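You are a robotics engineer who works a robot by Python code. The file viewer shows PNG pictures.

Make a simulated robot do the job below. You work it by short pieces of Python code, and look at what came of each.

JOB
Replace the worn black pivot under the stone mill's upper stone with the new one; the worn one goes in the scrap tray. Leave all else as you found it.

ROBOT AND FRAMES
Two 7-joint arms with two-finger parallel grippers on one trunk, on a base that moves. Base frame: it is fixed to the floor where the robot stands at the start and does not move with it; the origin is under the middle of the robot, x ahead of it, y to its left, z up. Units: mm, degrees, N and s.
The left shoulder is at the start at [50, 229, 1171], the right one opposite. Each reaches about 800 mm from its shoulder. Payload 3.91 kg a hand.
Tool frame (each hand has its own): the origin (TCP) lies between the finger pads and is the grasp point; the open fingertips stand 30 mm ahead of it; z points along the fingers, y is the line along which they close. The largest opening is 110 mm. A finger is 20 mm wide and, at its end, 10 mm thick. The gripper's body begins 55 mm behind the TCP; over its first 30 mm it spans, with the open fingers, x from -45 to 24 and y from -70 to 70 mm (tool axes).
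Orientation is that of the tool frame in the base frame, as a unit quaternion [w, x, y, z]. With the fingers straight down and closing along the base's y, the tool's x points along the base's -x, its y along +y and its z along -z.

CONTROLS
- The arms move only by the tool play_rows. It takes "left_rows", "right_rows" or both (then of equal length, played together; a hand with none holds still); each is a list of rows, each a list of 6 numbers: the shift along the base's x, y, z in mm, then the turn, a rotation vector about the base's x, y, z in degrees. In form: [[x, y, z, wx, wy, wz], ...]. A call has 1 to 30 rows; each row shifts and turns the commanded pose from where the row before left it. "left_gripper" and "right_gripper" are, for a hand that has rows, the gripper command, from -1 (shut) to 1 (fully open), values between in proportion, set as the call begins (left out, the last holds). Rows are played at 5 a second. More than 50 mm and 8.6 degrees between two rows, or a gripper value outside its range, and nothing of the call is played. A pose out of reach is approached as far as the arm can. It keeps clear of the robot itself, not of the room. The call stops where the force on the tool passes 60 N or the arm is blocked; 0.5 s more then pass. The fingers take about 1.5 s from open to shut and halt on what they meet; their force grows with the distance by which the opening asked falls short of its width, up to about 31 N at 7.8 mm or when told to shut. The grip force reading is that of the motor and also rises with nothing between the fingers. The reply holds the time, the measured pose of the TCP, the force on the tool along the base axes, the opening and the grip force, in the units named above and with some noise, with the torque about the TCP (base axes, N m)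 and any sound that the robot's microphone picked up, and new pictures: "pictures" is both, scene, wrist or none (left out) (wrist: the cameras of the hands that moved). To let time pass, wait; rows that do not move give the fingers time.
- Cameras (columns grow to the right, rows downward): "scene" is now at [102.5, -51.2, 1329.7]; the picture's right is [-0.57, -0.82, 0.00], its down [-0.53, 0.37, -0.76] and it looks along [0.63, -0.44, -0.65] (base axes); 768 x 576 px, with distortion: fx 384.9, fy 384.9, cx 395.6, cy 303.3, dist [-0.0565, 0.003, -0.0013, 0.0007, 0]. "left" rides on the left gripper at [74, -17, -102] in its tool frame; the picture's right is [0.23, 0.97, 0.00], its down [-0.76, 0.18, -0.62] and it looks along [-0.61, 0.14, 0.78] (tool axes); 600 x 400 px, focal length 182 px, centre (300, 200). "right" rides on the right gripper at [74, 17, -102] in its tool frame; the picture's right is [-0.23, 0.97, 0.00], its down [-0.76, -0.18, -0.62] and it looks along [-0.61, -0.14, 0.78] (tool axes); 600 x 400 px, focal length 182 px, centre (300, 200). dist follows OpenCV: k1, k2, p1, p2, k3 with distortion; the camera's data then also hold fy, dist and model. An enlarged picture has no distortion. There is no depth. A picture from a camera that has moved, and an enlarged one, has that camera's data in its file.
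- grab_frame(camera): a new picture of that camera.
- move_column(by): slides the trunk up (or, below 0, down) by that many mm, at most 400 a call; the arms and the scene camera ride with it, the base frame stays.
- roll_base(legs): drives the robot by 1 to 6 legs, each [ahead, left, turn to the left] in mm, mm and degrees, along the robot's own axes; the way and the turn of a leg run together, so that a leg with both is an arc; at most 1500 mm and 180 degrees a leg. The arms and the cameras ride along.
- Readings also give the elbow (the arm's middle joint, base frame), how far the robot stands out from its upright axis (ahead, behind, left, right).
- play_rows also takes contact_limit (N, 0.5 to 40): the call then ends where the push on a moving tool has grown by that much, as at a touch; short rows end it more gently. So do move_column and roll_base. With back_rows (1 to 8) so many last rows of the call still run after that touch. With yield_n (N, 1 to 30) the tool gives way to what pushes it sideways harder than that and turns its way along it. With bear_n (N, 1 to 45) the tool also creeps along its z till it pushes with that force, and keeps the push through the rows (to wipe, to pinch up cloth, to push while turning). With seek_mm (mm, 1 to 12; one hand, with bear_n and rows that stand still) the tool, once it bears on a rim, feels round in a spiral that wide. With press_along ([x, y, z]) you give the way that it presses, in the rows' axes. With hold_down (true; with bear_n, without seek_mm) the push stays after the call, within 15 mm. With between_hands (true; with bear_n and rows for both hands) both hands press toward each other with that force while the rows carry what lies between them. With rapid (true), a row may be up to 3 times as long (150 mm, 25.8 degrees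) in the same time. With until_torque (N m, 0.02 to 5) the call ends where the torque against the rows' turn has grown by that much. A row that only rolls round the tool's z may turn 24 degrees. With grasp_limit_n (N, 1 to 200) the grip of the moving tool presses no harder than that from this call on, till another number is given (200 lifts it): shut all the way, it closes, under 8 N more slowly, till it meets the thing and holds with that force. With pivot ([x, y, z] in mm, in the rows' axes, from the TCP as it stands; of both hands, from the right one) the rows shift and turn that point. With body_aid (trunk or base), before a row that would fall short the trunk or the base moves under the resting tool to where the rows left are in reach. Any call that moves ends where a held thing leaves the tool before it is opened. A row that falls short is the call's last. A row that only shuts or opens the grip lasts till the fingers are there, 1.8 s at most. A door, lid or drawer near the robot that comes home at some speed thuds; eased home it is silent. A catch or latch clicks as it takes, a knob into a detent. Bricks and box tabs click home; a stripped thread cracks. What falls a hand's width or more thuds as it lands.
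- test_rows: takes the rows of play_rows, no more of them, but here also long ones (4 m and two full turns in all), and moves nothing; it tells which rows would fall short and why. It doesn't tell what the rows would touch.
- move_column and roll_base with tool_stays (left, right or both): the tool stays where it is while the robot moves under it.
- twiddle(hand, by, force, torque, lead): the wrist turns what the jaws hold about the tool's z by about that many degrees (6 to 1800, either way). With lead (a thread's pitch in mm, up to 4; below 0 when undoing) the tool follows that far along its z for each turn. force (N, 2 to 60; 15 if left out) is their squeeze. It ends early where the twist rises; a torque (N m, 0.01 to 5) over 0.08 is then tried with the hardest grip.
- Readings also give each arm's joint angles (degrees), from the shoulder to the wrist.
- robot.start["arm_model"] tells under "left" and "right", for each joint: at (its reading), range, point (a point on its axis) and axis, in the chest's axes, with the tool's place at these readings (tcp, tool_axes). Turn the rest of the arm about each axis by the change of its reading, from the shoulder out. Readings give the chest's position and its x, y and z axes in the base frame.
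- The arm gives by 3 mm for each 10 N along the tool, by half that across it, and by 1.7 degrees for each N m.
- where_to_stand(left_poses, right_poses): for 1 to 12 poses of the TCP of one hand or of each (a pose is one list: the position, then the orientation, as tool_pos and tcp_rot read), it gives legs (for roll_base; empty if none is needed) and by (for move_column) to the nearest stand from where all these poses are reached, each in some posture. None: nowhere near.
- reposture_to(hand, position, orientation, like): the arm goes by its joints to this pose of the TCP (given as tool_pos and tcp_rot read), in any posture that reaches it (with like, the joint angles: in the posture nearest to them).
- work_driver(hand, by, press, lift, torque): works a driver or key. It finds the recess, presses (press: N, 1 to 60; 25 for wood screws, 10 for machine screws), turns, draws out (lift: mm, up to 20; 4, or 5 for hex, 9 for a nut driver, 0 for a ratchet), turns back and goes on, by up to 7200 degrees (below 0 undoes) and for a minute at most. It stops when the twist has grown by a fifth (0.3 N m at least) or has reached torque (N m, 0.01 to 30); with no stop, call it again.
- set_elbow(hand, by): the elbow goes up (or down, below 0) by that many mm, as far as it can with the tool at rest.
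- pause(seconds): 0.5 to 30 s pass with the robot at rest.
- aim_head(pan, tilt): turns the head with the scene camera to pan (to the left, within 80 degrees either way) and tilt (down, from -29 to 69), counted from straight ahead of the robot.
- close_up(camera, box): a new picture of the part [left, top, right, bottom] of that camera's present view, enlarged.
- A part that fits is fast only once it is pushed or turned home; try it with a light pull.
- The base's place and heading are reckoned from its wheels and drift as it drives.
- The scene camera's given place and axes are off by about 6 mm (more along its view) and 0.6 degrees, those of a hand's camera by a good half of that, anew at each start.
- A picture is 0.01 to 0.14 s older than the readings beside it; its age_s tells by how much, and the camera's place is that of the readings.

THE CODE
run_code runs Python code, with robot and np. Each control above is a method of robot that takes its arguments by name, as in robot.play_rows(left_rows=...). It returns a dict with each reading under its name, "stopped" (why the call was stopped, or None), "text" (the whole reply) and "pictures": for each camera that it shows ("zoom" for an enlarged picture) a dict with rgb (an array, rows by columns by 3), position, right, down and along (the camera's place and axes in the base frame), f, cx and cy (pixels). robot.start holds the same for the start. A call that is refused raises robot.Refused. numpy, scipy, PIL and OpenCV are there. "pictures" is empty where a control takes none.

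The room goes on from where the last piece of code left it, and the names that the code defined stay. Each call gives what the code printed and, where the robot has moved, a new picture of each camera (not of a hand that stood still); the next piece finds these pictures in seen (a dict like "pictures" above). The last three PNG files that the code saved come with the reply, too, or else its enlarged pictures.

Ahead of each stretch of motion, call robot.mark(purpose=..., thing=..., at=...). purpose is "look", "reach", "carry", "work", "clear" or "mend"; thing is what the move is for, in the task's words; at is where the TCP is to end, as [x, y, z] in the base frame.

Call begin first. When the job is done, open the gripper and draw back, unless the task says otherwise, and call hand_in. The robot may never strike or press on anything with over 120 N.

Request:
begin()

```text
The code runs in /workdir/runs/start0.
t: 0.0
left_tool_pos: [352.8, 7.3, 1122.9]
left_tcp_rot: [0.0, 0.0, 1.0, 0.0]
left_wrist_force: [-0.2, -0.5, 1.0]
left_wrist_torque: [0.02, 0.01, 0.0]
left_finger_gap: 110.1
left_gripper_force: 0.1
left_joint angles: [108.7, 17.7, -83.1, 105.5, -69.4, 97.0, -89.8]
left_elbow: [337.7, 305.1, 1273.1]
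right_tool_pos: [279.6, -362.8, 1117.1]
right_tcp_rot: [0.0, 0.0, 1.0, 0.0]
right_wrist_force: [0.0, -0.7, 0.1]
right_wrist_torque: [0.0, -0.02, 0.02]
right_finger_gap: 110.0
right_gripper_force: 0.1
right_joint angles: [47.9, 87.7, -16.2, 129.0, -70.0, 115.2, -135.2]
right_elbow: [76.3, -538.9, 1173.8]
trunk travel left (down, up): [-391.0, 112.0]
robot x, y, heading: [0.7, -1.5, 0.1]
stands out: [407.0, 295.0, 358.0, 602.0]
chest position: [0.8, -0.4, 1171.7]
chest axes: [[1.0, 0.0, 0.0], [0.0, 1.0, 0.0], [0.0, 0.0, 1.0]]
head pan, tilt: [-34.9, 40.2]
at 0 s; pictures: scene, right, left
```

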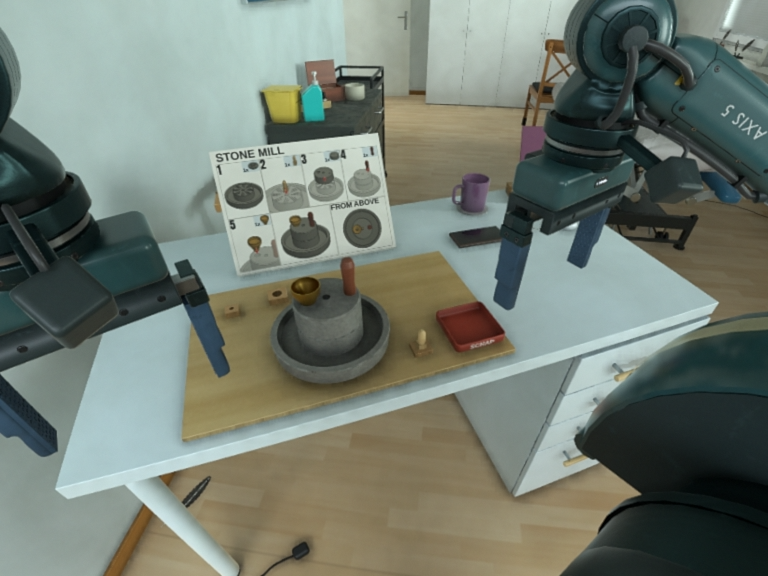

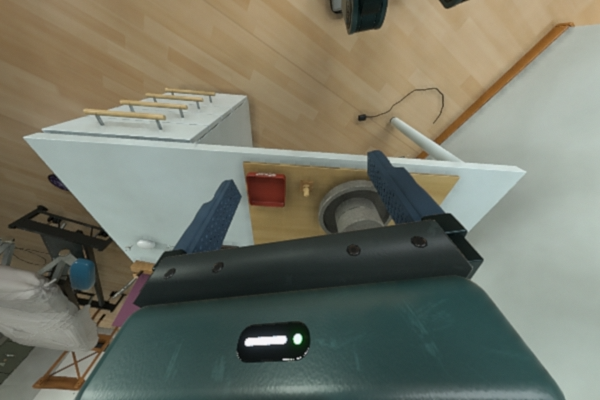

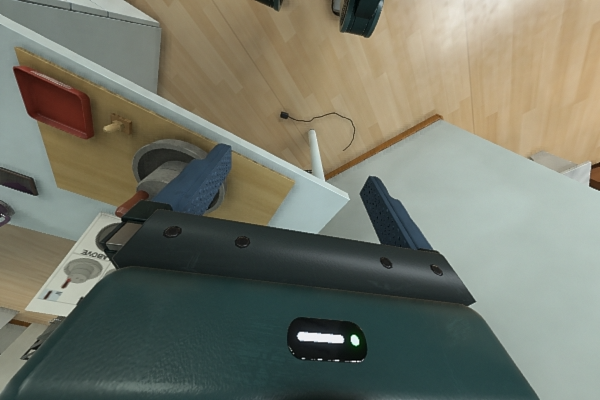

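```python
from PIL import Image
import cv2, json
def save(p,n): Image.fromarray(p['rgb']).save(n)
z1=robot.close_up(camera='scene',box=[200,125,410,283])['pictures']['zoom']; save(z1,'a.png')
z2=robot.close_up(camera='scene',box=[250,245,410,395])['pictures']['zoom']; save(z2,'b.png')
z3=robot.close_up(camera='scene',box=[390,280,520,380])['pictures']['zoom']; save(z3,'c.png')
print({k:v for k,v in z1.items() if k!='rgb'}, z1['rgb'].shape)
print(robot.start.keys())
print(robot.start['arm_model'])
print({k:v for k,v in robot.start['pictures']['scene'].items() if k!='rgb'})
```

```text
{'position': array([ 102.5,  -51.2, 1329.7]), 'right': array([-0.5727, -0.8198,  0.    ]), 'down': array([-0.5295,  0.3699, -0.7634]), 'along': array([ 0.6258, -0.4372, -0.6459]), 'f': 1362.6, 'cx': 714.3, 'cy': 647.7, 'age_s': 0.082} (576, 768, 3)
dict_keys(['stopped', 'text', 't', 'left_tool_pos', 'left_tcp_rot', 'left_wrist_force', 'left_wrist_torque', 'left_finger_gap', 'left_gripper_force', 'left_joint angles', 'left_elbow', 'right_tool_pos', 'right_tcp_rot', 'right_wrist_force', 'right_wrist_torque', 'right_finger_gap', 'right_gripper_force', 'right_joint angles', 'right_elbow', 'trunk travel left (down, up)', 'robot x, y, heading', 'stands out', 'chest position', 'chest axes', 'head pan, tilt', 'pictures', 'arm_model'])
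{'left': {'at': [108.65, 17.69, -83.07, 105.54, -69.36, 96.96, -89.76], 'range': [[-66.0, 170.0], [-23.0, 147.0], [-147.0, 147.0], [2.0, 144.0], [-164.0, 164.0], [-115.0, 115.0], [-172.0, 172.0]], 'point': [[50.0, 164.6, 0.0], [50.0, 229.0, 0.0], [133.9, 257.3, 28.3], [334.8, 304.3, 98.7], [353.1, 209.8, 117.3], [352.4, 7.3, 142.1], [352.4, 7.3, 87.1]], 'axis': [[0.0, -1.0, 0.0], [-0.3198, 0.0, 0.9475], [-0.9027, -0.3039, -0.3047], [0.3522, -0.115, -0.9288], [0.0036, 0.9926, -0.1215], [1.0, -0.0036, 0.0001], [-0.0001, 0.0003, 1.0]], 'slides': [False, False, False, False, False, False, False], 'tcp': [352.4, 7.3, -47.9], 'tool_axes': [[-1.0, -0.0006, -0.0001], [-0.0006, 1.0, -0.0003], [0.0001, -0.0003, -1.0]]}, 'right': {'at': [47.89, 87.65, -16.2, 129.04, -70.0, 115.16, -135.16], 'range': [[-66.0, 170.0], [-23.0, 147.0], [-147.0, 147.0], [2.0, 144.0], [-164.0, 164.0], [-115.0, 115.0], [-172.0, 172.0]], 'point': [[50.0, -164.6, 0.0], [50.0, -229.0, 0.0], [52.8, -321.9, -2.6], [76.4, -538.5, 2.0], [149.2, -492.6, 49.0], [280.1, -362.4, 135.8], [280.1, -362.4, 80.8]], 'axis': [[0.0, -1.0, 0.0], [-0.6706, 0.0, -0.7419], [0.0304, -0.9992, -0.0275], [-0.5247, -0.0393, 0.8504], [0.6416, 0.6382, 0.4254], [-0.7052, 0.709, -0.0001], [0.0002, 0.0001, -1.0]], 'slides': [False, False, False, False, False, False, False], 'tcp': [280.1, -362.4, -54.2], 'tool_axes': [[-1.0, 0.0, -0.0002], [0.0, 1.0, 0.0001], [0.0002, 0.0001, -1.0]]}}
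{'position': array([ 102.5,  -51.2, 1329.7]), 'right': array([-0.5727, -0.8198,  0.    ]), 'down': array([-0.5295,  0.3699, -0.7634]), 'along': array([ 0.6258, -0.4372, -0.6459]), 'f': 384.9, 'cx': 395.6, 'cy': 303.3, 'fy': 384.9, 'dist': array([-0.0565,  0.003 , -0.0013,  0.0007,  0.    ]), 'model': 'radial', 'age_s': 0.082}
at 0 s; pictures: a.png, b.png, c.png
```

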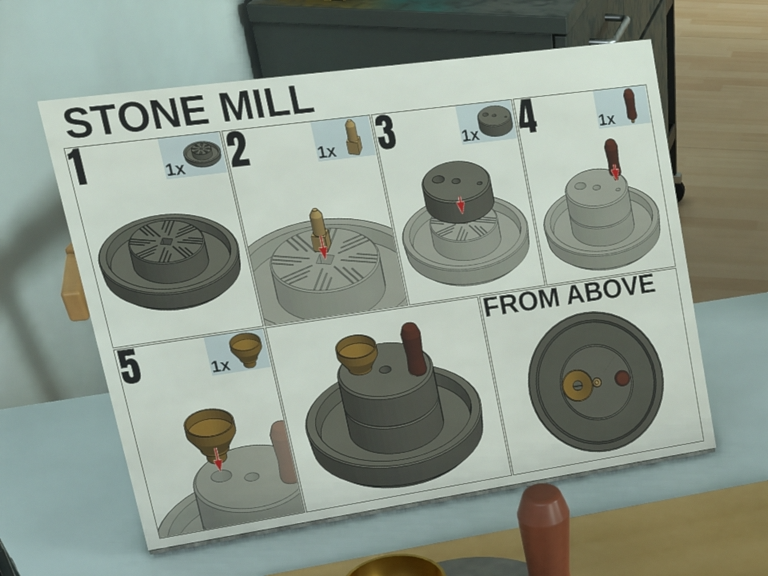

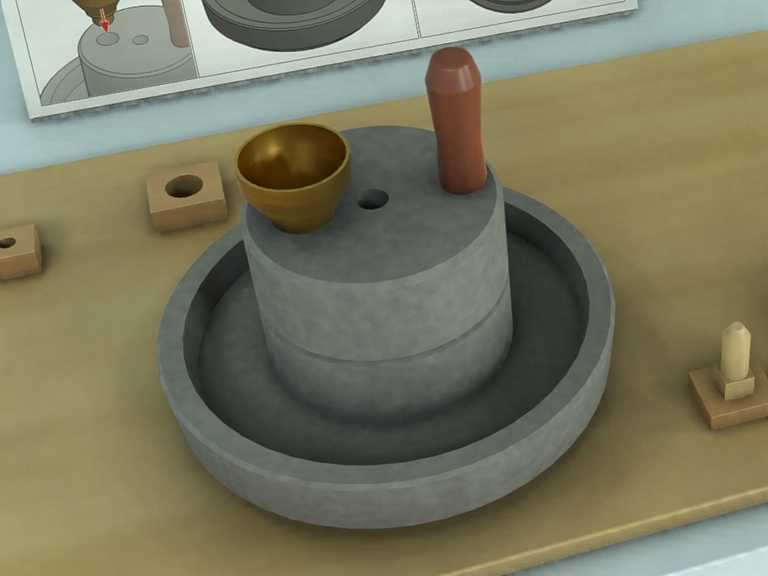

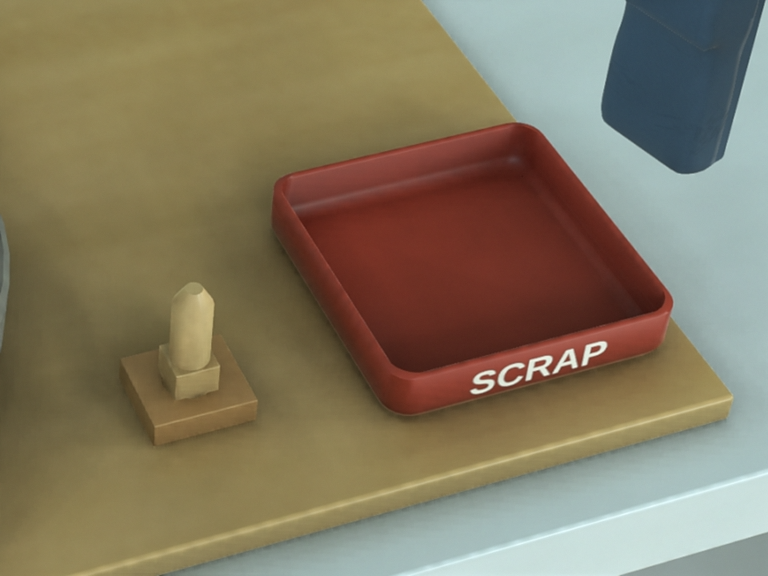

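```python
z4=robot.close_up(camera='scene',box=[255,140,345,208])['pictures']['zoom']; save(z4,'a.png')
z5=robot.close_up(camera='scene',box=[205,262,325,352])['pictures']['zoom']; save(z5,'b.png')
z6=robot.close_up(camera='scene',box=[305,135,400,206])['pictures']['zoom']; save(z6,'c.png')
```

```text
at 0 s; pictures: a.png, b.png, c.png
```

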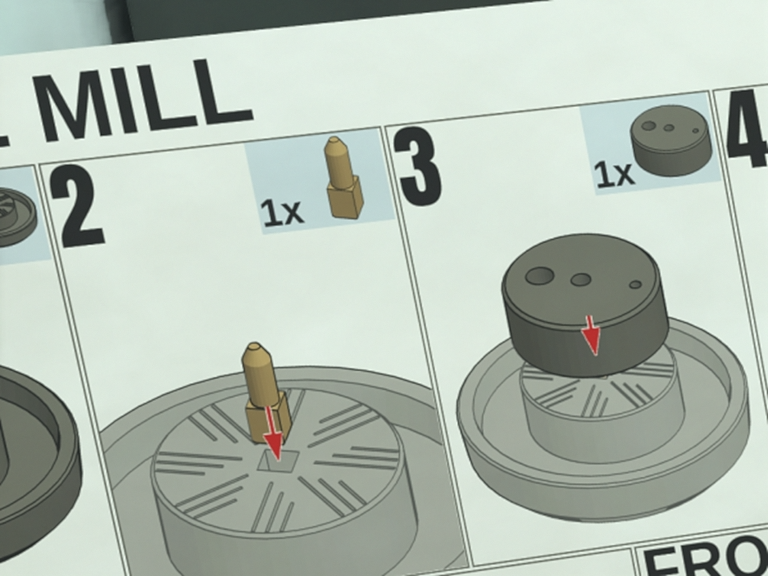

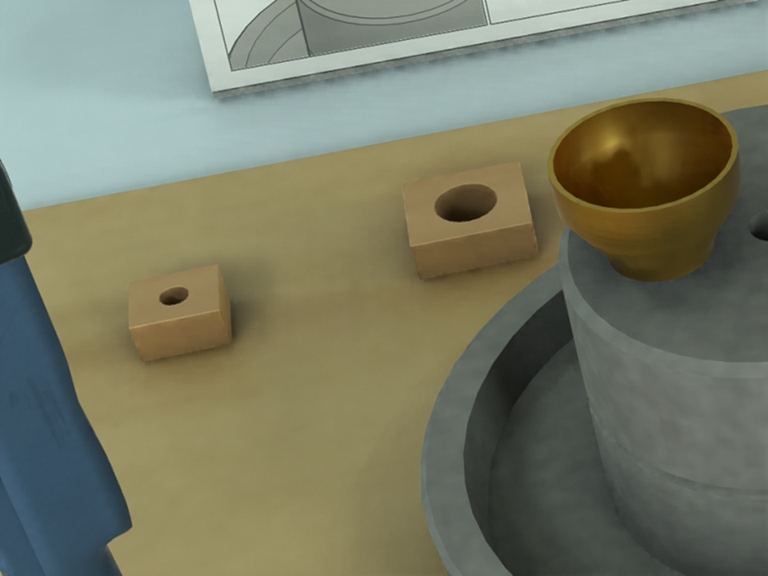

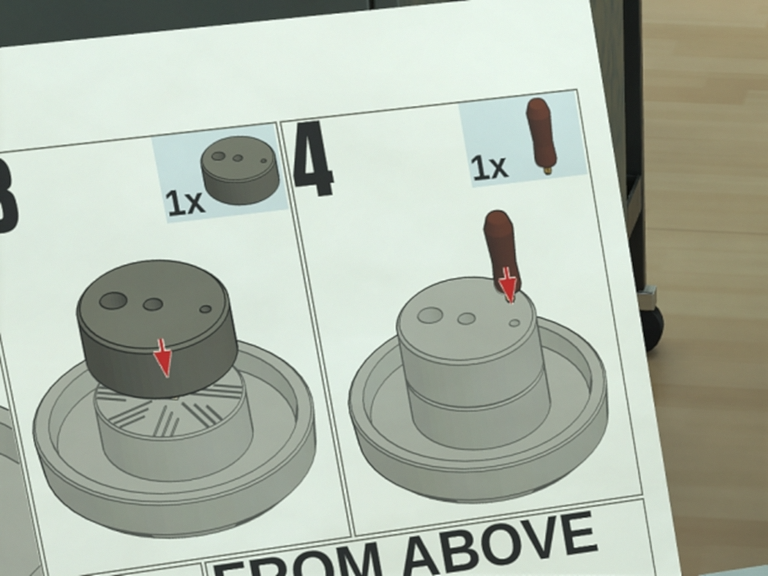

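```python
z7=robot.close_up(camera='scene',box=[220,195,400,280])['pictures']['zoom']; save(z7,'a.png')
z8=robot.close_up(camera='right',box=[230,140,410,260])['pictures']['zoom']; save(z8,'b.png')
z9=robot.close_up(camera='left',box=[0,50,270,230])['pictures']['zoom']; save(z9,'c.png')
for z in (z8,z9): print({k:v for k,v in z.items() if k!='rgb'}, z['rgb'].shape)
```

```text
{'position': array([ 207.4, -344.3, 1219.6]), 'right': array([ 2.266e-01,  9.740e-01, -3.000e-04]), 'down': array([ 0.7607, -0.1767,  0.6245]), 'along': array([ 0.6083, -0.1418, -0.781 ]), 'f': 605.3, 'cx': 233.3, 'cy': 200.0, 'age_s': 0.079} (400, 600, 3)
{'position': array([ 278.3,   -9.3, 1225.4]), 'right': array([-2.282e-01,  9.736e-01, -5.000e-04]), 'down': array([0.7619, 0.1788, 0.6226]), 'along': array([ 0.6063,  0.1417, -0.7826]), 'f': 403.5, 'cx': 666.7, 'cy': 333.3, 'age_s': 0.083} (400, 600, 3)
at 0 s; pictures: a.png, b.png, c.png
```

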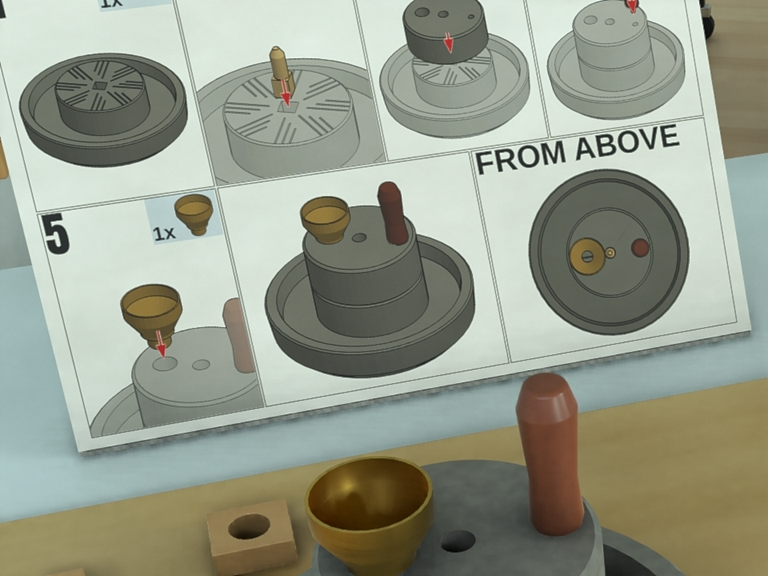

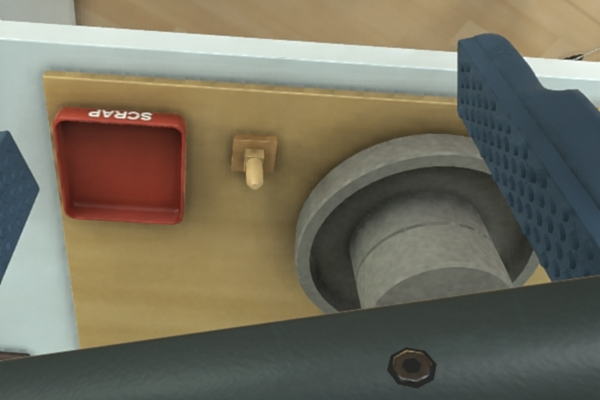

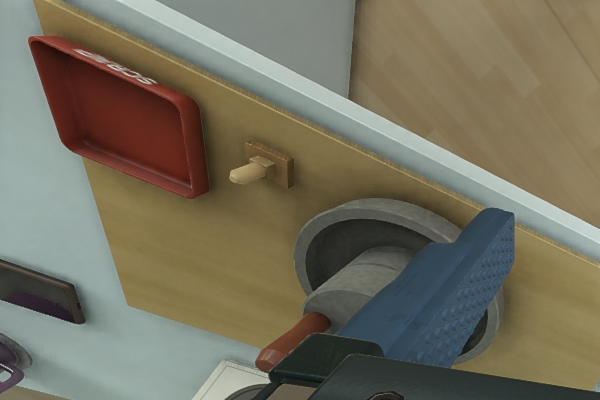

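```python
def ray(p,u,v):
    if 'dist' in p:
        K=np.array([[p['f'],0,p['cx']],[0,p.get('fy',p['f']),p['cy']],[0,0,1]])
        x,y=cv2.undistortPoints(np.array([[[u,v]]],float),K,np.array(p['dist']))[0,0]
    else:
        x,y=(u-p['cx'])/p['f'],(v-p['cy'])/p['f']
    d=np.array(p['along'])+x*np.array(p['right'])+y*np.array(p['down'])
    return np.array(p['position'],float),d/np.linalg.norm(d)
def tri(*obs):
    A=np.zeros((3,3));b=np.zeros(3);R=[ray(*o) for o in obs]
    for o,d in R:
        M=np.eye(3)-np.outer(d,d);A+=M;b+=M@o
    X=np.linalg.solve(A,b)
    return X.round(1),[round(float(np.linalg.norm(np.cross(X-o,d))),1) for o,d in R]
def onz(p,u,v,z):
    o,d=ray(p,u,v);return (o+d*(z-o[2])/d[2]).round(1)
def proj(p,X):
    X=np.atleast_2d(np.array(X,float))-np.array(p['position'])
    c=np.stack([X@p['right'],X@p['down'],X@p['along']],1)
    x,y=c[:,0]/c[:,2],c[:,1]/c[:,2]
    if 'dist' in p:
        k1,k2,p1,p2,k3=p['dist'];r2=x*x+y*y;s=1+k1*r2+k2*r2*r2
        x,y=x*s+2*p1*x*y+p2*(r2+2*x*x),y*s+p1*(r2+2*y*y)+2*p2*x*y
    return np.stack([p['cx']+p['f']*x,p['cy']+p['f']*y],1)
S0=robot.start['pictures']['scene'];L0=robot.start['pictures']['left'];R0=robot.start['pictures']['right']
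print('pivot tip',tri((z3,194,287),(z8,254,185),(z9,231,177)))
print('board corner',tri((z3,733,398),(z8,44,73)))
print('board far corner',tri((S0,440,252),(z9,128,305)))
print('handle top',tri((z2,452,54),(z9,261,363)))
print('board near left',tri((S0,182,438),(L0,294,181),(R0,459,177)))
print('table near left',tri((S0,55,488),(L0,349,198),(R0,526,172)))
print('table near right',tri((S0,719,303),(R0,23,137)))
print('stand corner nl', tri((z3,154,428),(z8,277,139),(z9,289,160)))
print('stand corner nr', tri((z3,257,400),(z8,234,138),(z9,245,144)))
```

```text
pivot tip (array([ 501.1, -394.2,  822.7]), [3.0, 3.5, 3.2])
board corner (array([ 394.6, -547.7,  766.6]), [0.4, 0.4])
board far corner (array([ 737.5, -636.5,  782.4]), [0.6, 0.6])
handle top (array([ 581. , -288.6,  977. ]), [1.1, 1.1])
board near left (array([576.4,  44.7, 761.1]), [6.1, 6.1, 7.6])
table near left (array([610.7, 241.2, 746.5]), [6.9, 7.3, 10.2])
table near right (array([  207.2, -1025.3,   785.2]), [0.7, 0.7])
stand corner nl (array([ 491.8, -371.2,  776.5]), [2.1, 3.0, 2.6])
stand corner nr (array([ 482. , -407.3,  778.2]), [2.7, 2.3, 1.6])
at 0 s; pictures: none, as the robot has not moved
```

```python
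for z in (880,890,900,910):
    print(z,'hole',onz(z2,372,199,z),'handle foot',onz(z2,463,178,z),'left',onz(z2,241,212,z),'right',onz(z2,503,190,z),'front',onz(z2,372,283,z),'back',onz(z2,385,126,z))
for z in (770,):
    print('stands',onz(z5,465,202,z+20),onz(z5,174,296,z+20))
print(onz(z2,158,350,810),onz(z2,615,300,810))
zz=robot.close_up(camera='scene',box=[280,250,380,325])['pictures']['zoom']; save(zz,'a.png')
zy=robot.close_up(camera='scene',box=[265,285,400,386])['pictures']['zoom']; save(zy,'b.png')
```

```text
880 hole [ 626.6 -260.6  880. ] handle foot [ 615.5 -305.1  880. ] left [ 653.8 -204.5  880. ] right [ 596.1 -316.4  880. ] front [ 572.4 -232.9  880. ] back [ 676.3 -293.6  880. ]
890 hole [ 614.9 -256.   890. ] handle foot [ 604.1 -299.4  890. ] left [ 641.5 -201.   890. ] right [ 585.1 -310.5  890. ] front [ 561.9 -228.9  890. ] back [ 663.6 -288.2  890. ]
900 hole [ 603.3 -251.3  900. ] handle foot [ 592.7 -293.8  900. ] left [ 629.3 -197.6  900. ] right [ 574.1 -304.6  900. ] front [ 551.5 -224.9  900. ] back [ 650.8 -282.8  900. ]
910 hole [ 591.6 -246.7  910. ] handle foot [ 581.3 -288.2  910. ] left [ 617.  -194.2  910. ] right [ 563.2 -298.7  910. ] front [ 541.  -220.8  910. ] back [ 638.  -277.4  910. ]
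stands [ 806.4 -217.2  790. ] [ 814.3 -116.1  790. ]
[ 662.3 -150.9  810. ] [ 561.6 -358.6  810. ]
at 0 s; pictures: a.png, b.png
```

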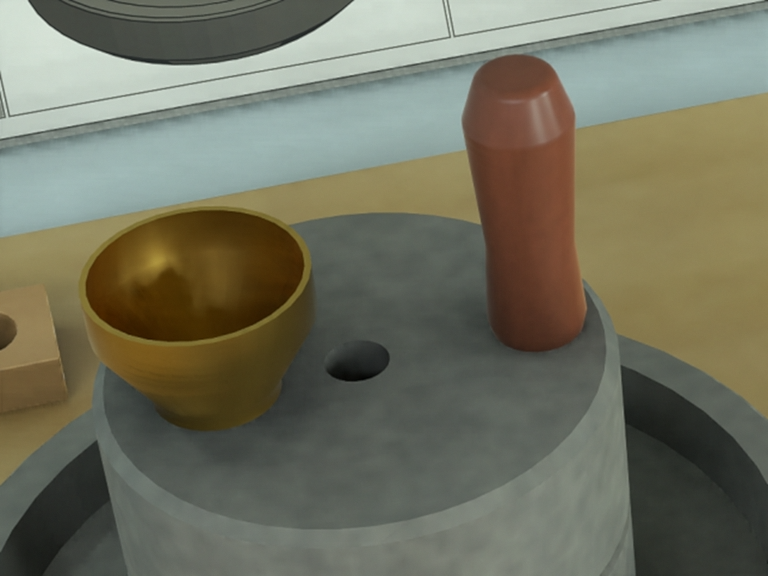

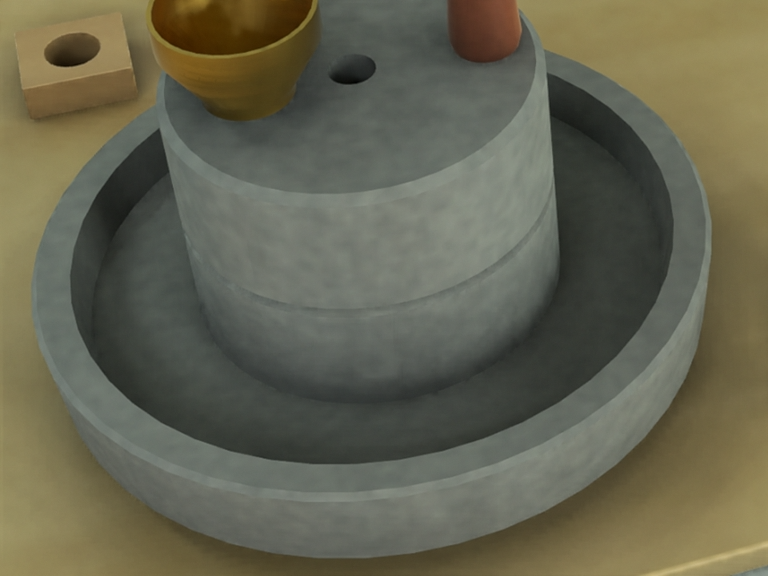

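```python
from scipy.spatial.transform import Rotation as Rot
from scipy.optimize import least_squares
AM=robot.start['arm_model']
def fk(h,q,pts=False):
    m=AM[h];R=np.eye(3);t=np.zeros(3);P=[]
    for i in range(7):
        a=np.array(m['axis'][i]);a=a/np.linalg.norm(a);p=np.array(m['point'][i])
        P.append(R@p+t)
        Ri=Rot.from_rotvec(a*np.radians(q[i]-m['at'][i])).as_matrix()
        t=R@(p-Ri@p)+t;R=R@Ri
    T=R@np.array(m['tcp'])+t;RT=R@np.array(m['tool_axes']).T
    return (T,RT,np.array(P)) if pts else (T,RT)
def ik(h,p,R,q0):
    rg=np.array(AM[h]['range']);q0=np.clip(q0,rg[:,0]+1,rg[:,1]-1)
    def f(q):
        T,RT=fk(h,q)
        return np.r_[T-p,3*np.degrees(Rot.from_matrix(RT@R.T).as_rotvec()),0.02*(q-q0)]
    r=least_squares(f,q0,bounds=(rg[:,0],rg[:,1]))
    return r.x,np.linalg.norm(r.fun[:6])
def Rz(a): return Rot.from_euler('z',a,degrees=True).as_matrix()
def Rx(a): return Rot.from_euler('x',a,degrees=True).as_matrix()
def Ry(a): return Rot.from_euler('y',a,degrees=True).as_matrix()
DOWN=np.diag([-1.,1,-1])
def quat(R):
    x,y,z,w=Rot.from_matrix(R).as_quat();return [w,x,y,z]
def q2R(q): return Rot.from_quat([q[1],q[2],q[3],q[0]]).as_matrix()
th=30
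RL=Rx(-th)@Rz(90)@DOWN; RR=Rx(th)@Rz(-90)@DOWN
print(RL.round(2),RR.round(2))
for ahead in (450,490,530):
  for chz in (1171,):
    print('ahead',ahead)
    for nm,c in (('mill',[ahead,-63,905]),('lift',[ahead,-63,965]),('park',[ahead,150,825])):
        for h,R,s in (('left',RL,1),('right',RR,-1)):
            q,e=ik(h,np.array(c)+[0,s*69,-chz],R,np.array(AM[h]['at']))
            print(nm,h,q.round(0),round(e,1),(fk(h,q,True)[2][3]+[0,0,chz]).round(0))
    for nm,c in (('piv',[ahead,-63,890]),('new',[ahead-47,-230,825]),('tray',[ahead-30,-345,830])):
        q,e=ik('right',np.array(c)+[0,0,-chz],DOWN,np.array(AM['right']['at']));print(nm,q.round(0),round(e,1))
```

```text
[[-0.   -1.    0.  ]
 [-0.87  0.   -0.5 ]
 [ 0.5  -0.   -0.87]] [[-0.    1.    0.  ]
 [ 0.87  0.    0.5 ]
 [ 0.5   0.   -0.87]]
ahead 450
mill left [ 77.  31. -92.  98. -89.  56. -27.] 0.0 [ 320.  369. 1109.]
mill right [  38.   36.  -38.  103. -105.   90.  -46.] 0.0 [ 222. -401.  978.]
lift left [ 85.  31. -91. 100. -83.  59. -25.] 0.0 [ 324.  373. 1146.]
lift right [ 46.  37. -38. 105. -99.  94. -40.] 0.0 [ 243. -407. 1006.]
park left [ 72.  56. -99.  93. -72.  51. -66.] 0.0 [ 228.  476. 1110.]
park right [  37.    3.  -48.   81. -131.   81.  -40.] 0.0 [ 248. -229.  932.]
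piv [  56.   20.  -63.   95. -121.  105. -117.] 0.0
new [  37.   47.  -53.  109. -123.   95. -131.] 0.0
tray [  34.   59.  -45.  102. -116.   88. -148.] 0.0
ahead 490
mill left [ 79.  27. -93.  87. -83.  56. -35.] 0.0 [ 330.  351. 1116.]
mill right [  44.   32.  -39.   92. -105.   90.  -50.] 0.0 [ 247. -384.  988.]
lift left [ 86.  28. -91.  90. -78.  60. -32.] 0.0 [ 333.  356. 1149.]
lift right [  50.   33.  -39.   95. -100.   94.  -45.] 0.0 [ 265. -389. 1014.]
park left [ 71.  51. -96.  83. -70.  55. -70.] 0.0 [ 250.  456. 1101.]
park right [  43.    1.  -49.   70. -127.   78.  -45.] 0.0 [ 273. -219.  955.]
piv [  60.   17.  -63.   84. -121.  102. -123.] 0.0
new [  42.   43.  -54.  100. -123.   94. -135.] 0.0
tray [  40.   54.  -48.   92. -117.   90. -152.] 0.0
ahead 530
mill left [ 80.  22. -92.  75. -77.  58. -43.] 0.0 [ 339.  329. 1117.]
mill right [  49.   28.  -41.   81. -105.   89.  -56.] 0.0 [ 272. -364. 1001.]
lift left [ 86.  24. -91.  78. -74.  63. -40.] 0.0 [ 341.  334. 1149.]
lift right [  55.   29.  -41.   83. -101.   94.  -51.] 0.0 [ 286. -369. 1026.]
park left [ 71.  44. -92.  71. -68.  59. -75.] 0.0 [ 273.  431. 1092.]
park right [  50.   -2.  -50.   56. -122.   75.  -51.] 0.0 [ 296. -203.  984.]
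piv [  64.   13.  -64.   72. -121.   99. -129.] 0.0
new [  47.   39.  -56.   90. -122.   93. -140.] 0.0
tray [  47.   48.  -51.   81. -118.   90. -156.] 0.0
at 0 s; pictures: none, as the robot has not moved
```

```python
U=np.array([0.293,0.956,0]);N=np.array([0.956,-0.293,0])
for nm,X in (('plug',onz(S0,300,550,0)),('plugL',onz(L0,284,115,0)),('leg',onz(L0,312,131,0)),('cab',onz(S0,515,496,0)),('wheelL',onz(L0,358,36,80)),('wheelR',onz(R0,365,32,80))):
    print(nm,X,round(X@U),round(X@N))
for z in (760,770):
    a=onz(S0,182,438,z);b=onz(z3,733,398,z);print(a,b,np.degrees(np.arctan2(a[0]-b[0],a[1]-b[1])))
```

```text
plug [590.7 -30.9   0. ] 144 574
plugL [586.1 -41.    0. ] 133 572
leg [641.1 156.7  -0. ] 338 567
cab [ 325.  -702.1    0. ] -576 516
wheelL [146.6 238.7  80. ] 271 70
wheelR [195.4 -33.8  80. ] 25 197
[573.8  50.1 760. ] [ 397.6 -553.5  760. ] 16.273326045901563
[565.5  48.4 770. ] [ 392.5 -544.7  770. ] 16.261317579059995
at 0 s; pictures: none, as the robot has not moved
```

```python
robot.mark(purpose='reach',thing='stone mill',at=[507,-115,1123])
r=robot.roll_base(legs=[[168,0,-16.4]]);print(r['text'])
robot.mark(purpose='look',thing='stone mill',at=[float(v) for v in r['left_tool_pos']])
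r=robot.aim_head(pan=-10,tilt=52);print(r['text'])
```

```text
t: 1.7
left_tool_pos: [499.6, -118.8, 1123.1]
left_tcp_rot: [0.0, 0.146, 0.989, 0.0]
left_wrist_force: [0.2, -0.3, 0.4]
left_wrist_torque: [-0.02, 0.01, -0.01]
left_finger_gap: 110.1
left_gripper_force: 0.0
left_joint angles: [108.6, 17.7, -83.1, 105.5, -69.4, 97.0, -89.8]
left_elbow: [569.7, 168.8, 1272.0]
right_tool_pos: [321.3, -451.1, 1115.8]
right_tcp_rot: [0.0, 0.147, 0.989, 0.0]
right_wrist_force: [0.1, -1.0, 0.0]
right_wrist_torque: [-0.01, 0.03, 0.0]
right_finger_gap: 110.0
right_gripper_force: 0.0
right_joint angles: [47.9, 87.7, -16.2, 129.0, -70.0, 115.2, -135.2]
right_elbow: [76.7, -563.8, 1174.0]
trunk travel left (down, up): [-391.0, 112.0]
robot x, y, heading: [157.8, -20.5, -16.9]
stands out: [407.0, 295.0, 358.0, 602.0]
chest position: [159.6, -22.8, 1171.0]
chest axes: [[0.9567, -0.291, -0.0005], [0.291, 0.9567, 0.0002], [0.0004, -0.0003, 1.0]]
head pan, tilt: [-34.9, 40.2]
t: 3.0
left_tool_pos: [499.9, -118.7, 1123.4]
left_tcp_rot: [0.0, 0.146, 0.989, 0.0]
left_wrist_force: [-1.1, 0.2, 0.5]
left_wrist_torque: [-0.01, 0.01, -0.01]
left_finger_gap: 110.1
left_gripper_force: 0.0
left_joint angles: [108.7, 17.7, -83.1, 105.5, -69.4, 97.0, -89.8]
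left_elbow: [569.7, 168.8, 1272.0]
right_tool_pos: [321.4, -450.9, 1116.0]
right_tcp_rot: [0.0, 0.147, 0.989, 0.0]
right_wrist_force: [-0.4, -0.2, 0.1]
right_wrist_torque: [-0.02, -0.01, 0.0]
right_finger_gap: 110.0
right_gripper_force: 0.1
right_joint angles: [47.9, 87.7, -16.2, 129.0, -70.0, 115.2, -135.2]
right_elbow: [76.7, -563.8, 1174.0]
trunk travel left (down, up): [-391.0, 112.0]
robot x, y, heading: [157.8, -21.6, -16.8]
stands out: [407.0, 295.0, 358.0, 602.0]
chest position: [159.9, -22.6, 1171.0]
chest axes: [[0.9566, -0.2913, 0.0], [0.2913, 0.9566, 0.0], [0.0, 0.0, 1.0]]
head pan, tilt: [-10.1, 52.0]
at 3 s; pictures: scene, right, left
```

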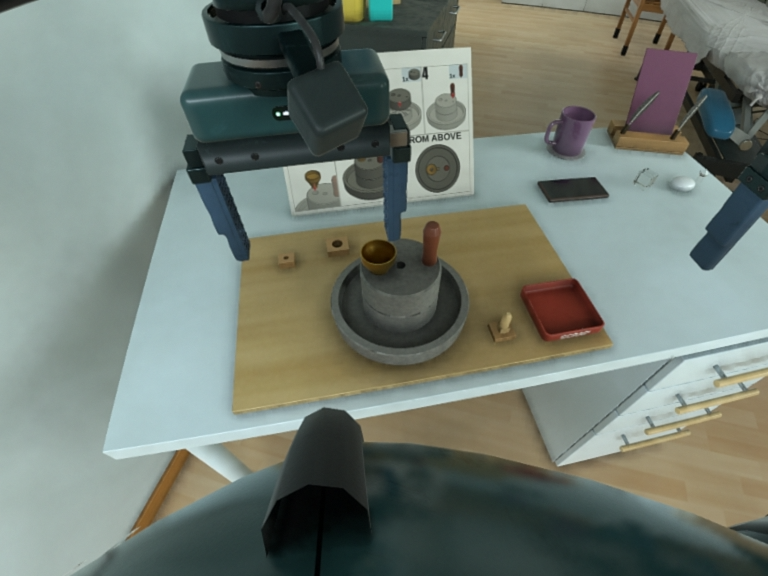

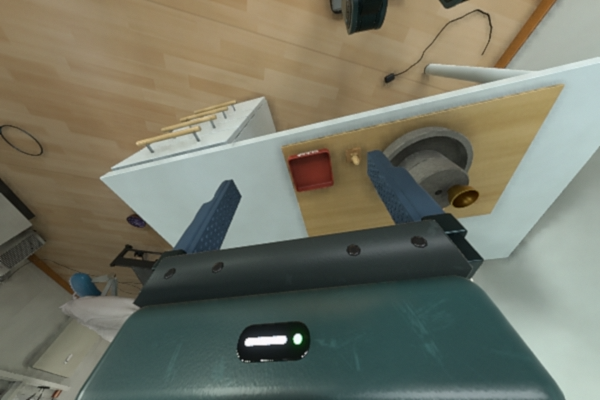

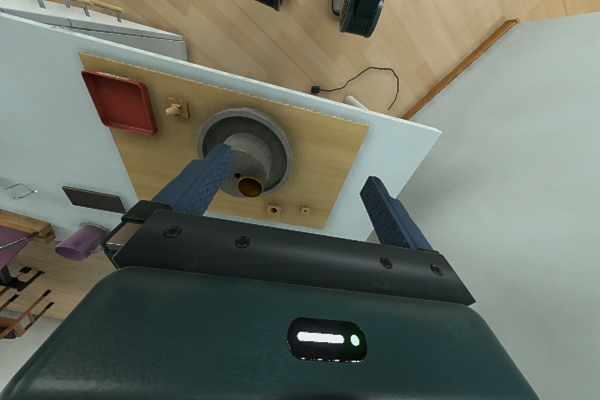

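```python
S1,L1,R1=seen['scene'],seen['left'],seen['right'];st1=r
def zoom(cam,box,n=None,scale=1):
    p=robot.close_up(camera=cam,box=box)['pictures']['zoom']
    if n: save(p,n)
    return p
sA=zoom('scene',[300,215,504,368],'a.png')
lA=zoom('left',[160,95,325,220],'b.png')
rA=zoom('right',[340,115,490,215],'c.png')
for z in (sA,lA,rA): print({k:v for k,v in z.items() if k!='rgb'}, z['rgb'].shape)
```

```text
{'position': array([ 258.4,  -66.9, 1312.4]), 'right': array([-0.4542, -0.8909,  0.    ]), 'down': array([-0.7019,  0.3579, -0.6158]), 'along': array([ 0.5486, -0.2797, -0.7879]), 'f': 1439.9, 'cx': 359.8, 'cy': 332.0, 'age_s': 0.089} (576, 768, 3)
{'position': array([ 423.2, -114.1, 1225.2]), 'right': array([6.530e-02, 9.978e-01, 6.000e-04]), 'down': array([ 0.7814, -0.0516,  0.6219]), 'along': array([ 0.6207, -0.0401, -0.783 ]), 'f': 581.1, 'cx': 484.0, 'cy': 336.0, 'age_s': 0.089} (400, 600, 3)
{'position': array([ 256.9, -413.1, 1219. ]), 'right': array([ 5.003e-01,  8.658e-01, -5.000e-04]), 'down': array([ 0.6772, -0.3909,  0.6234]), 'along': array([ 0.5395, -0.3123, -0.7819]), 'f': 726.4, 'cx': -160.0, 'cy': 340.0, 'age_s': 0.086} (400, 600, 3)
at 3 s; pictures: a.png, b.png, c.png
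```

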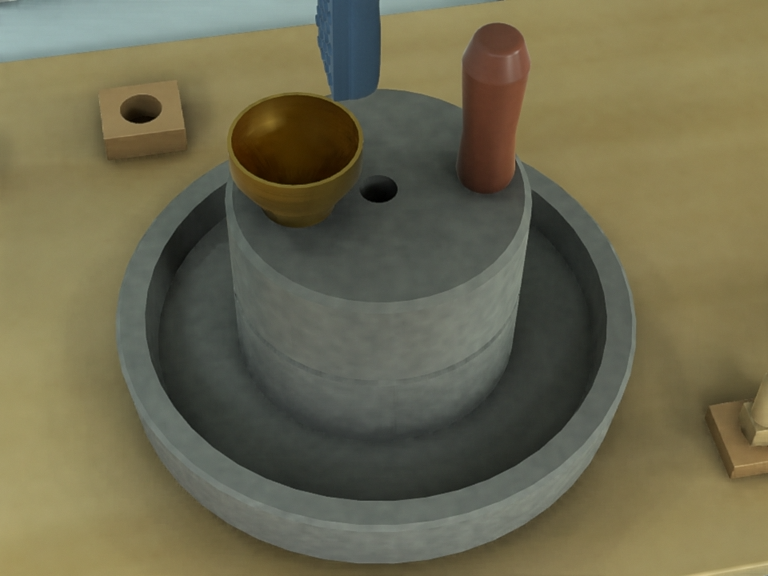

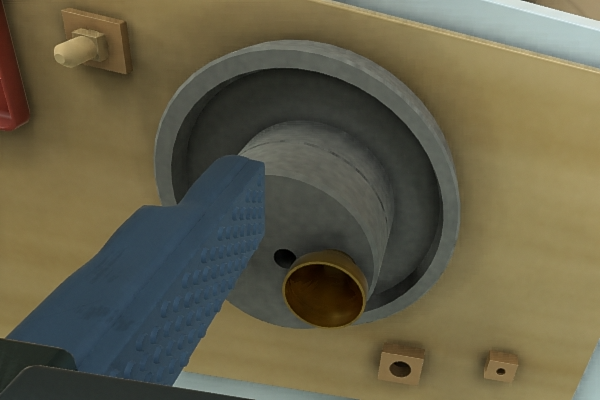

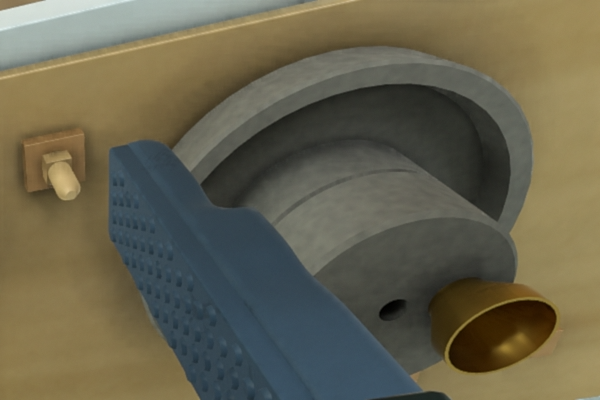

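```python
print('hole',tri((sA,378.5,189),(lA,285.5,258),(rA,393,310)),tri((lA,285.5,258),(rA,393,310)))
print('hopper',tri((sA,296,139),(lA,324,295),(rA,502,335)))
def crops(cam,pts,half=16,n='a.png',tile=256,cols=4):
    out=[];ims=[]
    for (u,v) in pts:
        W,H=(768,576) if cam=='scene' else (600,400)
        hw=W/12;hh=H/12
        l=min(max(u-hw,0),W-2*hw);t=min(max(v-hh,0),H-2*hh)
        p=zoom(cam,[l,t,l+2*hw,t+2*hh])
        base=robot.grab_frame(camera=cam)['pictures'][cam]
        o,d=ray(base,u,v);c=proj(p,o+500*d)[0]
        x0=int(np.clip(c[0]-tile/2,0,W-tile));y0=int(np.clip(c[1]-tile/2,0,H-tile))
        i=len(out);ox=(i%cols)*tile;oy=(i//cols)*tile
        q=dict(p);q['cx']=p['cx']-x0+ox;q['cy']=p['cy']-y0+oy;out.append(q);ims.append(p['rgb'][y0:y0+tile,x0:x0+tile])
    rows=(len(ims)+cols-1)//cols
    M=np.zeros((rows*tile,cols*tile,3),np.uint8)
    for i,im in enumerate(ims): M[(i//cols)*tile:(i//cols+1)*tile,(i%cols)*tile:(i%cols+1)*tile]=im
    Image.fromarray(M).save(n)
    for q in out:q['rgb']=M
    return out
cS=crops('scene',[(233,410),(612,345),(526,206),(505,325),(338,245),(286,259),(243,252),(393,232),(704,262)],n='a.png',cols=3)
cL=crops('left',[(368,126),(80,54),(324,227),(174,108),(274,210),(305,210)],n='b.png',cols=3)
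cR=crops('right',[(563,85),(283,146),(490,212),(355,157)],n='c.png',cols=2)
```

```text
hole (array([ 621.1, -262. ,  883.7]), [2.2, 3.0, 4.4]) (array([ 620. , -262.9,  885.9]), [3.5, 3.5])
hopper (array([ 629.7, -229.9,  918.4]), [1.9, 2.9, 3.9])
at 3 s; pictures: a.png, b.png, c.png
```

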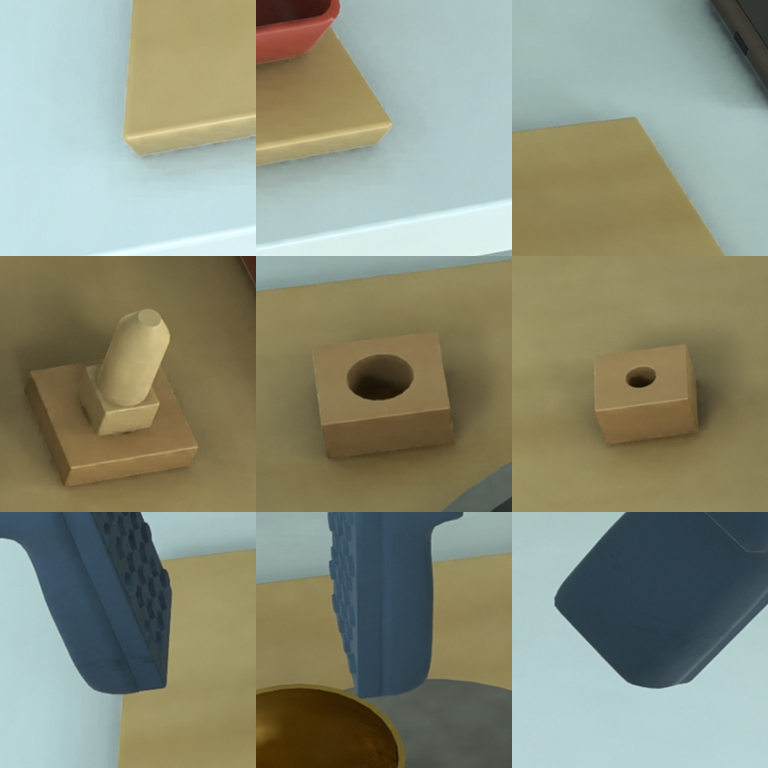

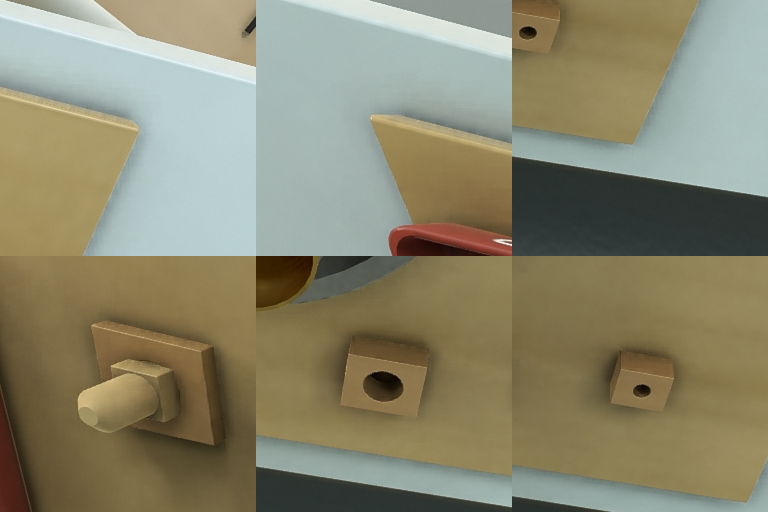

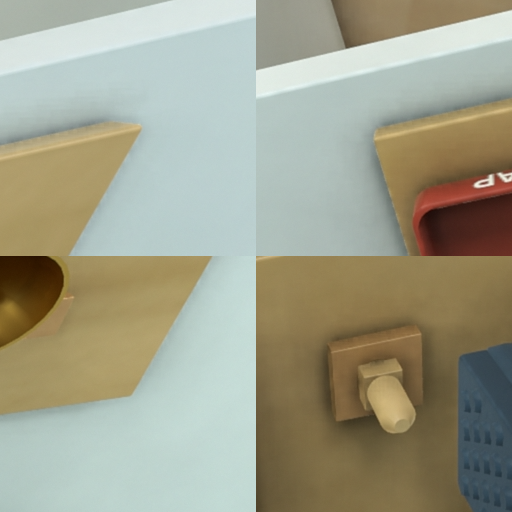

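```python
fL=crops('left',[(222,155),(372,188)],n='a.png',cols=2,tile=384)
fR=crops('right',[(232,190),(375,162)],n='b.png',cols=2,tile=384)
for h,f in (('left',fL),('right',fR)):
    T=np.array(st1[h+'_tool_pos']);R=q2R(st1[h+'_tcp_rot'])
    for i,s in enumerate((-1,1)):
        print(h,s,proj(f[i],[T+R@[x,s*55,30] for x in (10,-10)]).round(0).tolist())
```

```text
left -1 [[255.0, 151.0], [255.0, 288.0]]
left 1 [[545.0, 123.0], [486.0, 234.0]]
right -1 [[199.0, 93.0], [259.0, 206.0]]
right 1 [[533.0, 88.0], [533.0, 226.0]]
at 3 s; pictures: a.png, b.png
```

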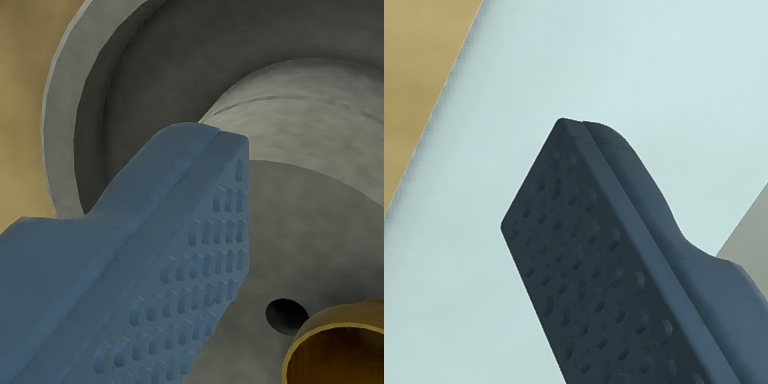

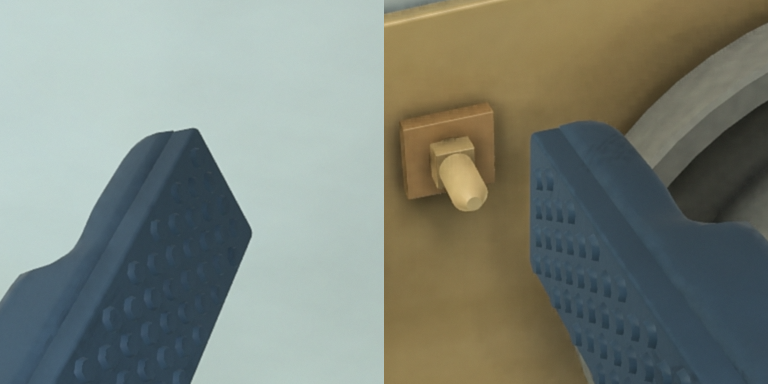

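```python
OBS=[] # cam,pic,u,v,name,stand,sigma_px
def add(name,*L,stand=1,s=1.5):
    for cam,p,u,v in L: OBS.append((cam,{k:v_ for k,v_ in p.items() if k!='rgb'},u,v,name,stand,s))
S,Lc,Rc='scene','left','right'
add('bNL',(S,cS[0],124,137),(Lc,cL[0],139,129),(Rc,cR[0],142,126),s=2)
add('bNL',(S,S0,182,438),(Lc,L0,294,181),(Rc,R0,459,177),stand=0,s=1)
add('bNR',(S,cS[1],392,124),(Lc,cL[1],370,117),(Rc,cR[1],374,138),s=2)
add('bNR',(S,z3,733,398),(Rc,z8,43,77),stand=0,s=2)
add('bFR',(S,cS[2],637,117),s=2);add('bFR',(S,S0,440,252),(Lc,z9,128,305),stand=0,s=1.2)
add('bFL',(Lc,cL[2],634,144),(Rc,cR[2],131,395),s=2)
add('ptip',(S,cS[3],149,318),(Lc,cL[3],89,416),(Rc,cR[3],402,425))
add('ptip',(S,z3,194,288),(Rc,z8,255,186),(Lc,z9,233,177),stand=0)
add('hB',(S,cS[4],380,376.5),(Lc,cL[4],383,386));add('hB',(S,z5,465,202),stand=0)
add('hS',(S,cS[5],641,376.5),(Lc,cL[5],642,391));add('hS',(S,z5,174,296),stand=0)
add('hole',(S,sA,378.5,189),(Lc,lA,285.5,258),(Rc,rA,393,310),s=1);add('hole',(S,zz,357,360),stand=0)
add('hop',(S,sA,296,139),(Lc,lA,324,295),(Rc,rA,502,335),s=3);add('hop',(S,zz,196,274),stand=0,s=5)
add('htop',(S,sA,498,39));add('htop',(S,zz,514,77),(Lc,z9,261,363),stand=0,s=2)
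FO=[] # cam,pic,u,v,T,R,sx,sy
def addf(cam,p,u,v,st,h,sx,sy): FO.append((cam,p,u,v,np.array(st[h+'_tool_pos']),q2R(st[h+'_tcp_rot']),sx,sy))
stn=robot.grab_frame(camera='scene'); print(stn.keys())
for p,u,v,sx,sy in ((fL[0],249,136,1,-1),(fL[0],249,271,-1,-1),(fL[1],560,117,1,1),(fL[1],499,228,-1,1)): addf(Lc,p,u,v,st1,'left',sx,sy)
for p,u,v,sx,sy in ((fR[0],195,127,1,-1),(fR[0],253,235,-1,-1),(fR[1],531,133,1,1),(fR[1],531,264,-1,1)): addf(Rc,p,u,v,st1,'right',sx,sy)
addf(S,cS[6],166,686,st1,'left',1,1);addf(S,cS[7],359,696,st1,'left',1,-1)
CAL={c:np.zeros(6) for c in (S,Lc,Rc)}
def cor(cam,p,c=None):
    c=CAL[cam] if c is None else c
    B=np.stack([p['right'],p['down'],p['along']],1)
    B2=B@Rot.from_rotvec(np.radians(c[3:])).as_matrix()
    q=dict(p);q['position']=np.array(p['position'])+B@c[:3];q['right'],q['down'],q['along']=B2.T
    return q
PT={};EXTRA=[]
def bundle(verbose=True):
    names=sorted({o[4] for o in OBS})
    X0=[PT[n] if n in PT else tri(*[(o[1],o[2],o[3]) for o in OBS if o[4]==n])[0] for n in names]
    x0=np.r_[np.concatenate([CAL[c] for c in (S,Lc,Rc)]),0,0,0,10,55.5,30,np.ravel(X0)]
    def res(x,det=False):
        C=dict(zip((S,Lc,Rc),x[:18].reshape(3,6)));b=x[18:21];fg=x[21:24];P=dict(zip(names,x[24:].reshape(-1,3)))
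        r=[];D=[]
        for cam,p,u,v,n,stand,s in OBS:
            X=P[n] if stand else Rz(b[2])@P[n]+[b[0],b[1],0]
            e=proj(cor(cam,p,C[cam]),X)[0]-[u,v]
            k=p['f']/((X-p['position'])@p['along'])
            r+=list(e/np.hypot(s,0.5*k));D.append((cam,n,stand,(e/k).round(1)))
        for cam,p,u,v,T,R,sx,sy in FO:
            X=T+R@(fg*[sx,sy,1]);e=proj(cor(cam,p,C[cam]),X)[0]-[u,v]
            k=p['f']/((X-p['position'])@p['along']);r+=list(e/k/(0.8 if cam==S else 0.5));D.append((cam,'finger',1,(e/k).round(1)))
        for c in C: r+=list(C[c]/(np.array([4,4,7,.4,.4,.4])*(1 if c==S else .6)))
        r+=list(b/[6,6,1]);r+=list((fg-[10,55.3,30])/[.7,.7,.7])
        zc=[P[n][2] for n in ('bNL','bNR','bFR','bFL')];r+=list((np.array(zc)-np.mean(zc))/0.3)
        for f in EXTRA: r+=list(f(P))
        return (D,C,b,fg,P) if det else np.array(r)
    o=least_squares(res,x0,loss='soft_l1',f_scale=2)
    D,C,b,fg,P=res(o.x,True);CAL.update(C);PT.update(P)
    sd=np.sqrt(np.diag(np.linalg.inv(o.jac.T@o.jac)))[24:].reshape(-1,3)
    print('cost',round(o.cost,1),'n',len(o.fun),'base',b.round(2),'finger',fg.round(1))
    for c in C: print(c,C[c].round(2))
    for n,s in zip(names,sd): print(n,P[n].round(1),s.round(1))
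    if verbose: print([d for d in D if np.abs(d[3]).max()>1.0])
bundle()
```

```text
dict_keys(['stopped', 'text', 'taken', 'pictures'])
cost 15.8 n 126 base [ 2.14 -1.48 -0.06] finger [ 9.9 55.8 29.9]
scene [-3.98 -2.7   5.47 -0.05  0.54  0.42]
left [-0.68  1.09  1.64 -0.08  0.02 -0.06]
right [ 0.39 -5.24 -1.93 -0.24  0.07 -0.28]
bFL [933.8 -62.7 768.1] [4.4 1.8 3.1]
bFR [ 754.5 -655.7  768.1] [3.3 3.1 3.1]
bNL [570.3  45.6 768.1] [1.9 1.6 3.1]
bNR [ 392.  -546.6  768.1] [1.5 1.9 3.1]
hB [ 810.1 -223.8  786.9] [5.8 1.8 5.9]
hS [ 822.7 -122.9  784.2] [5.9 1.3 5.8]
hole [ 618.4 -260.9  886.7] [1.6 0.7 2.1]
hop [ 626.4 -229.   921.6] [2.2 1.  2.4]
htop [ 600.  -299.9  962.6] [4.1 2.5 3.9]
ptip [ 500.2 -392.3  821.8] [1.5 0.9 2.4]
[('left', 'bNL', 0, array([3. , 3.7])), ('right', 'bNL', 0, array([ 2.9, -1.4])), ('right', 'bNR', 0, array([-1. , -1.1])), ('scene', 'bFR', 0, array([-2.8, -3.1])), ('left', 'ptip', 0, array([-0.4,  1.2])), ('left', 'htop', 0, array([2.5, 2.1]))]
at 3 s; pictures: none, as the robot has not moved
```

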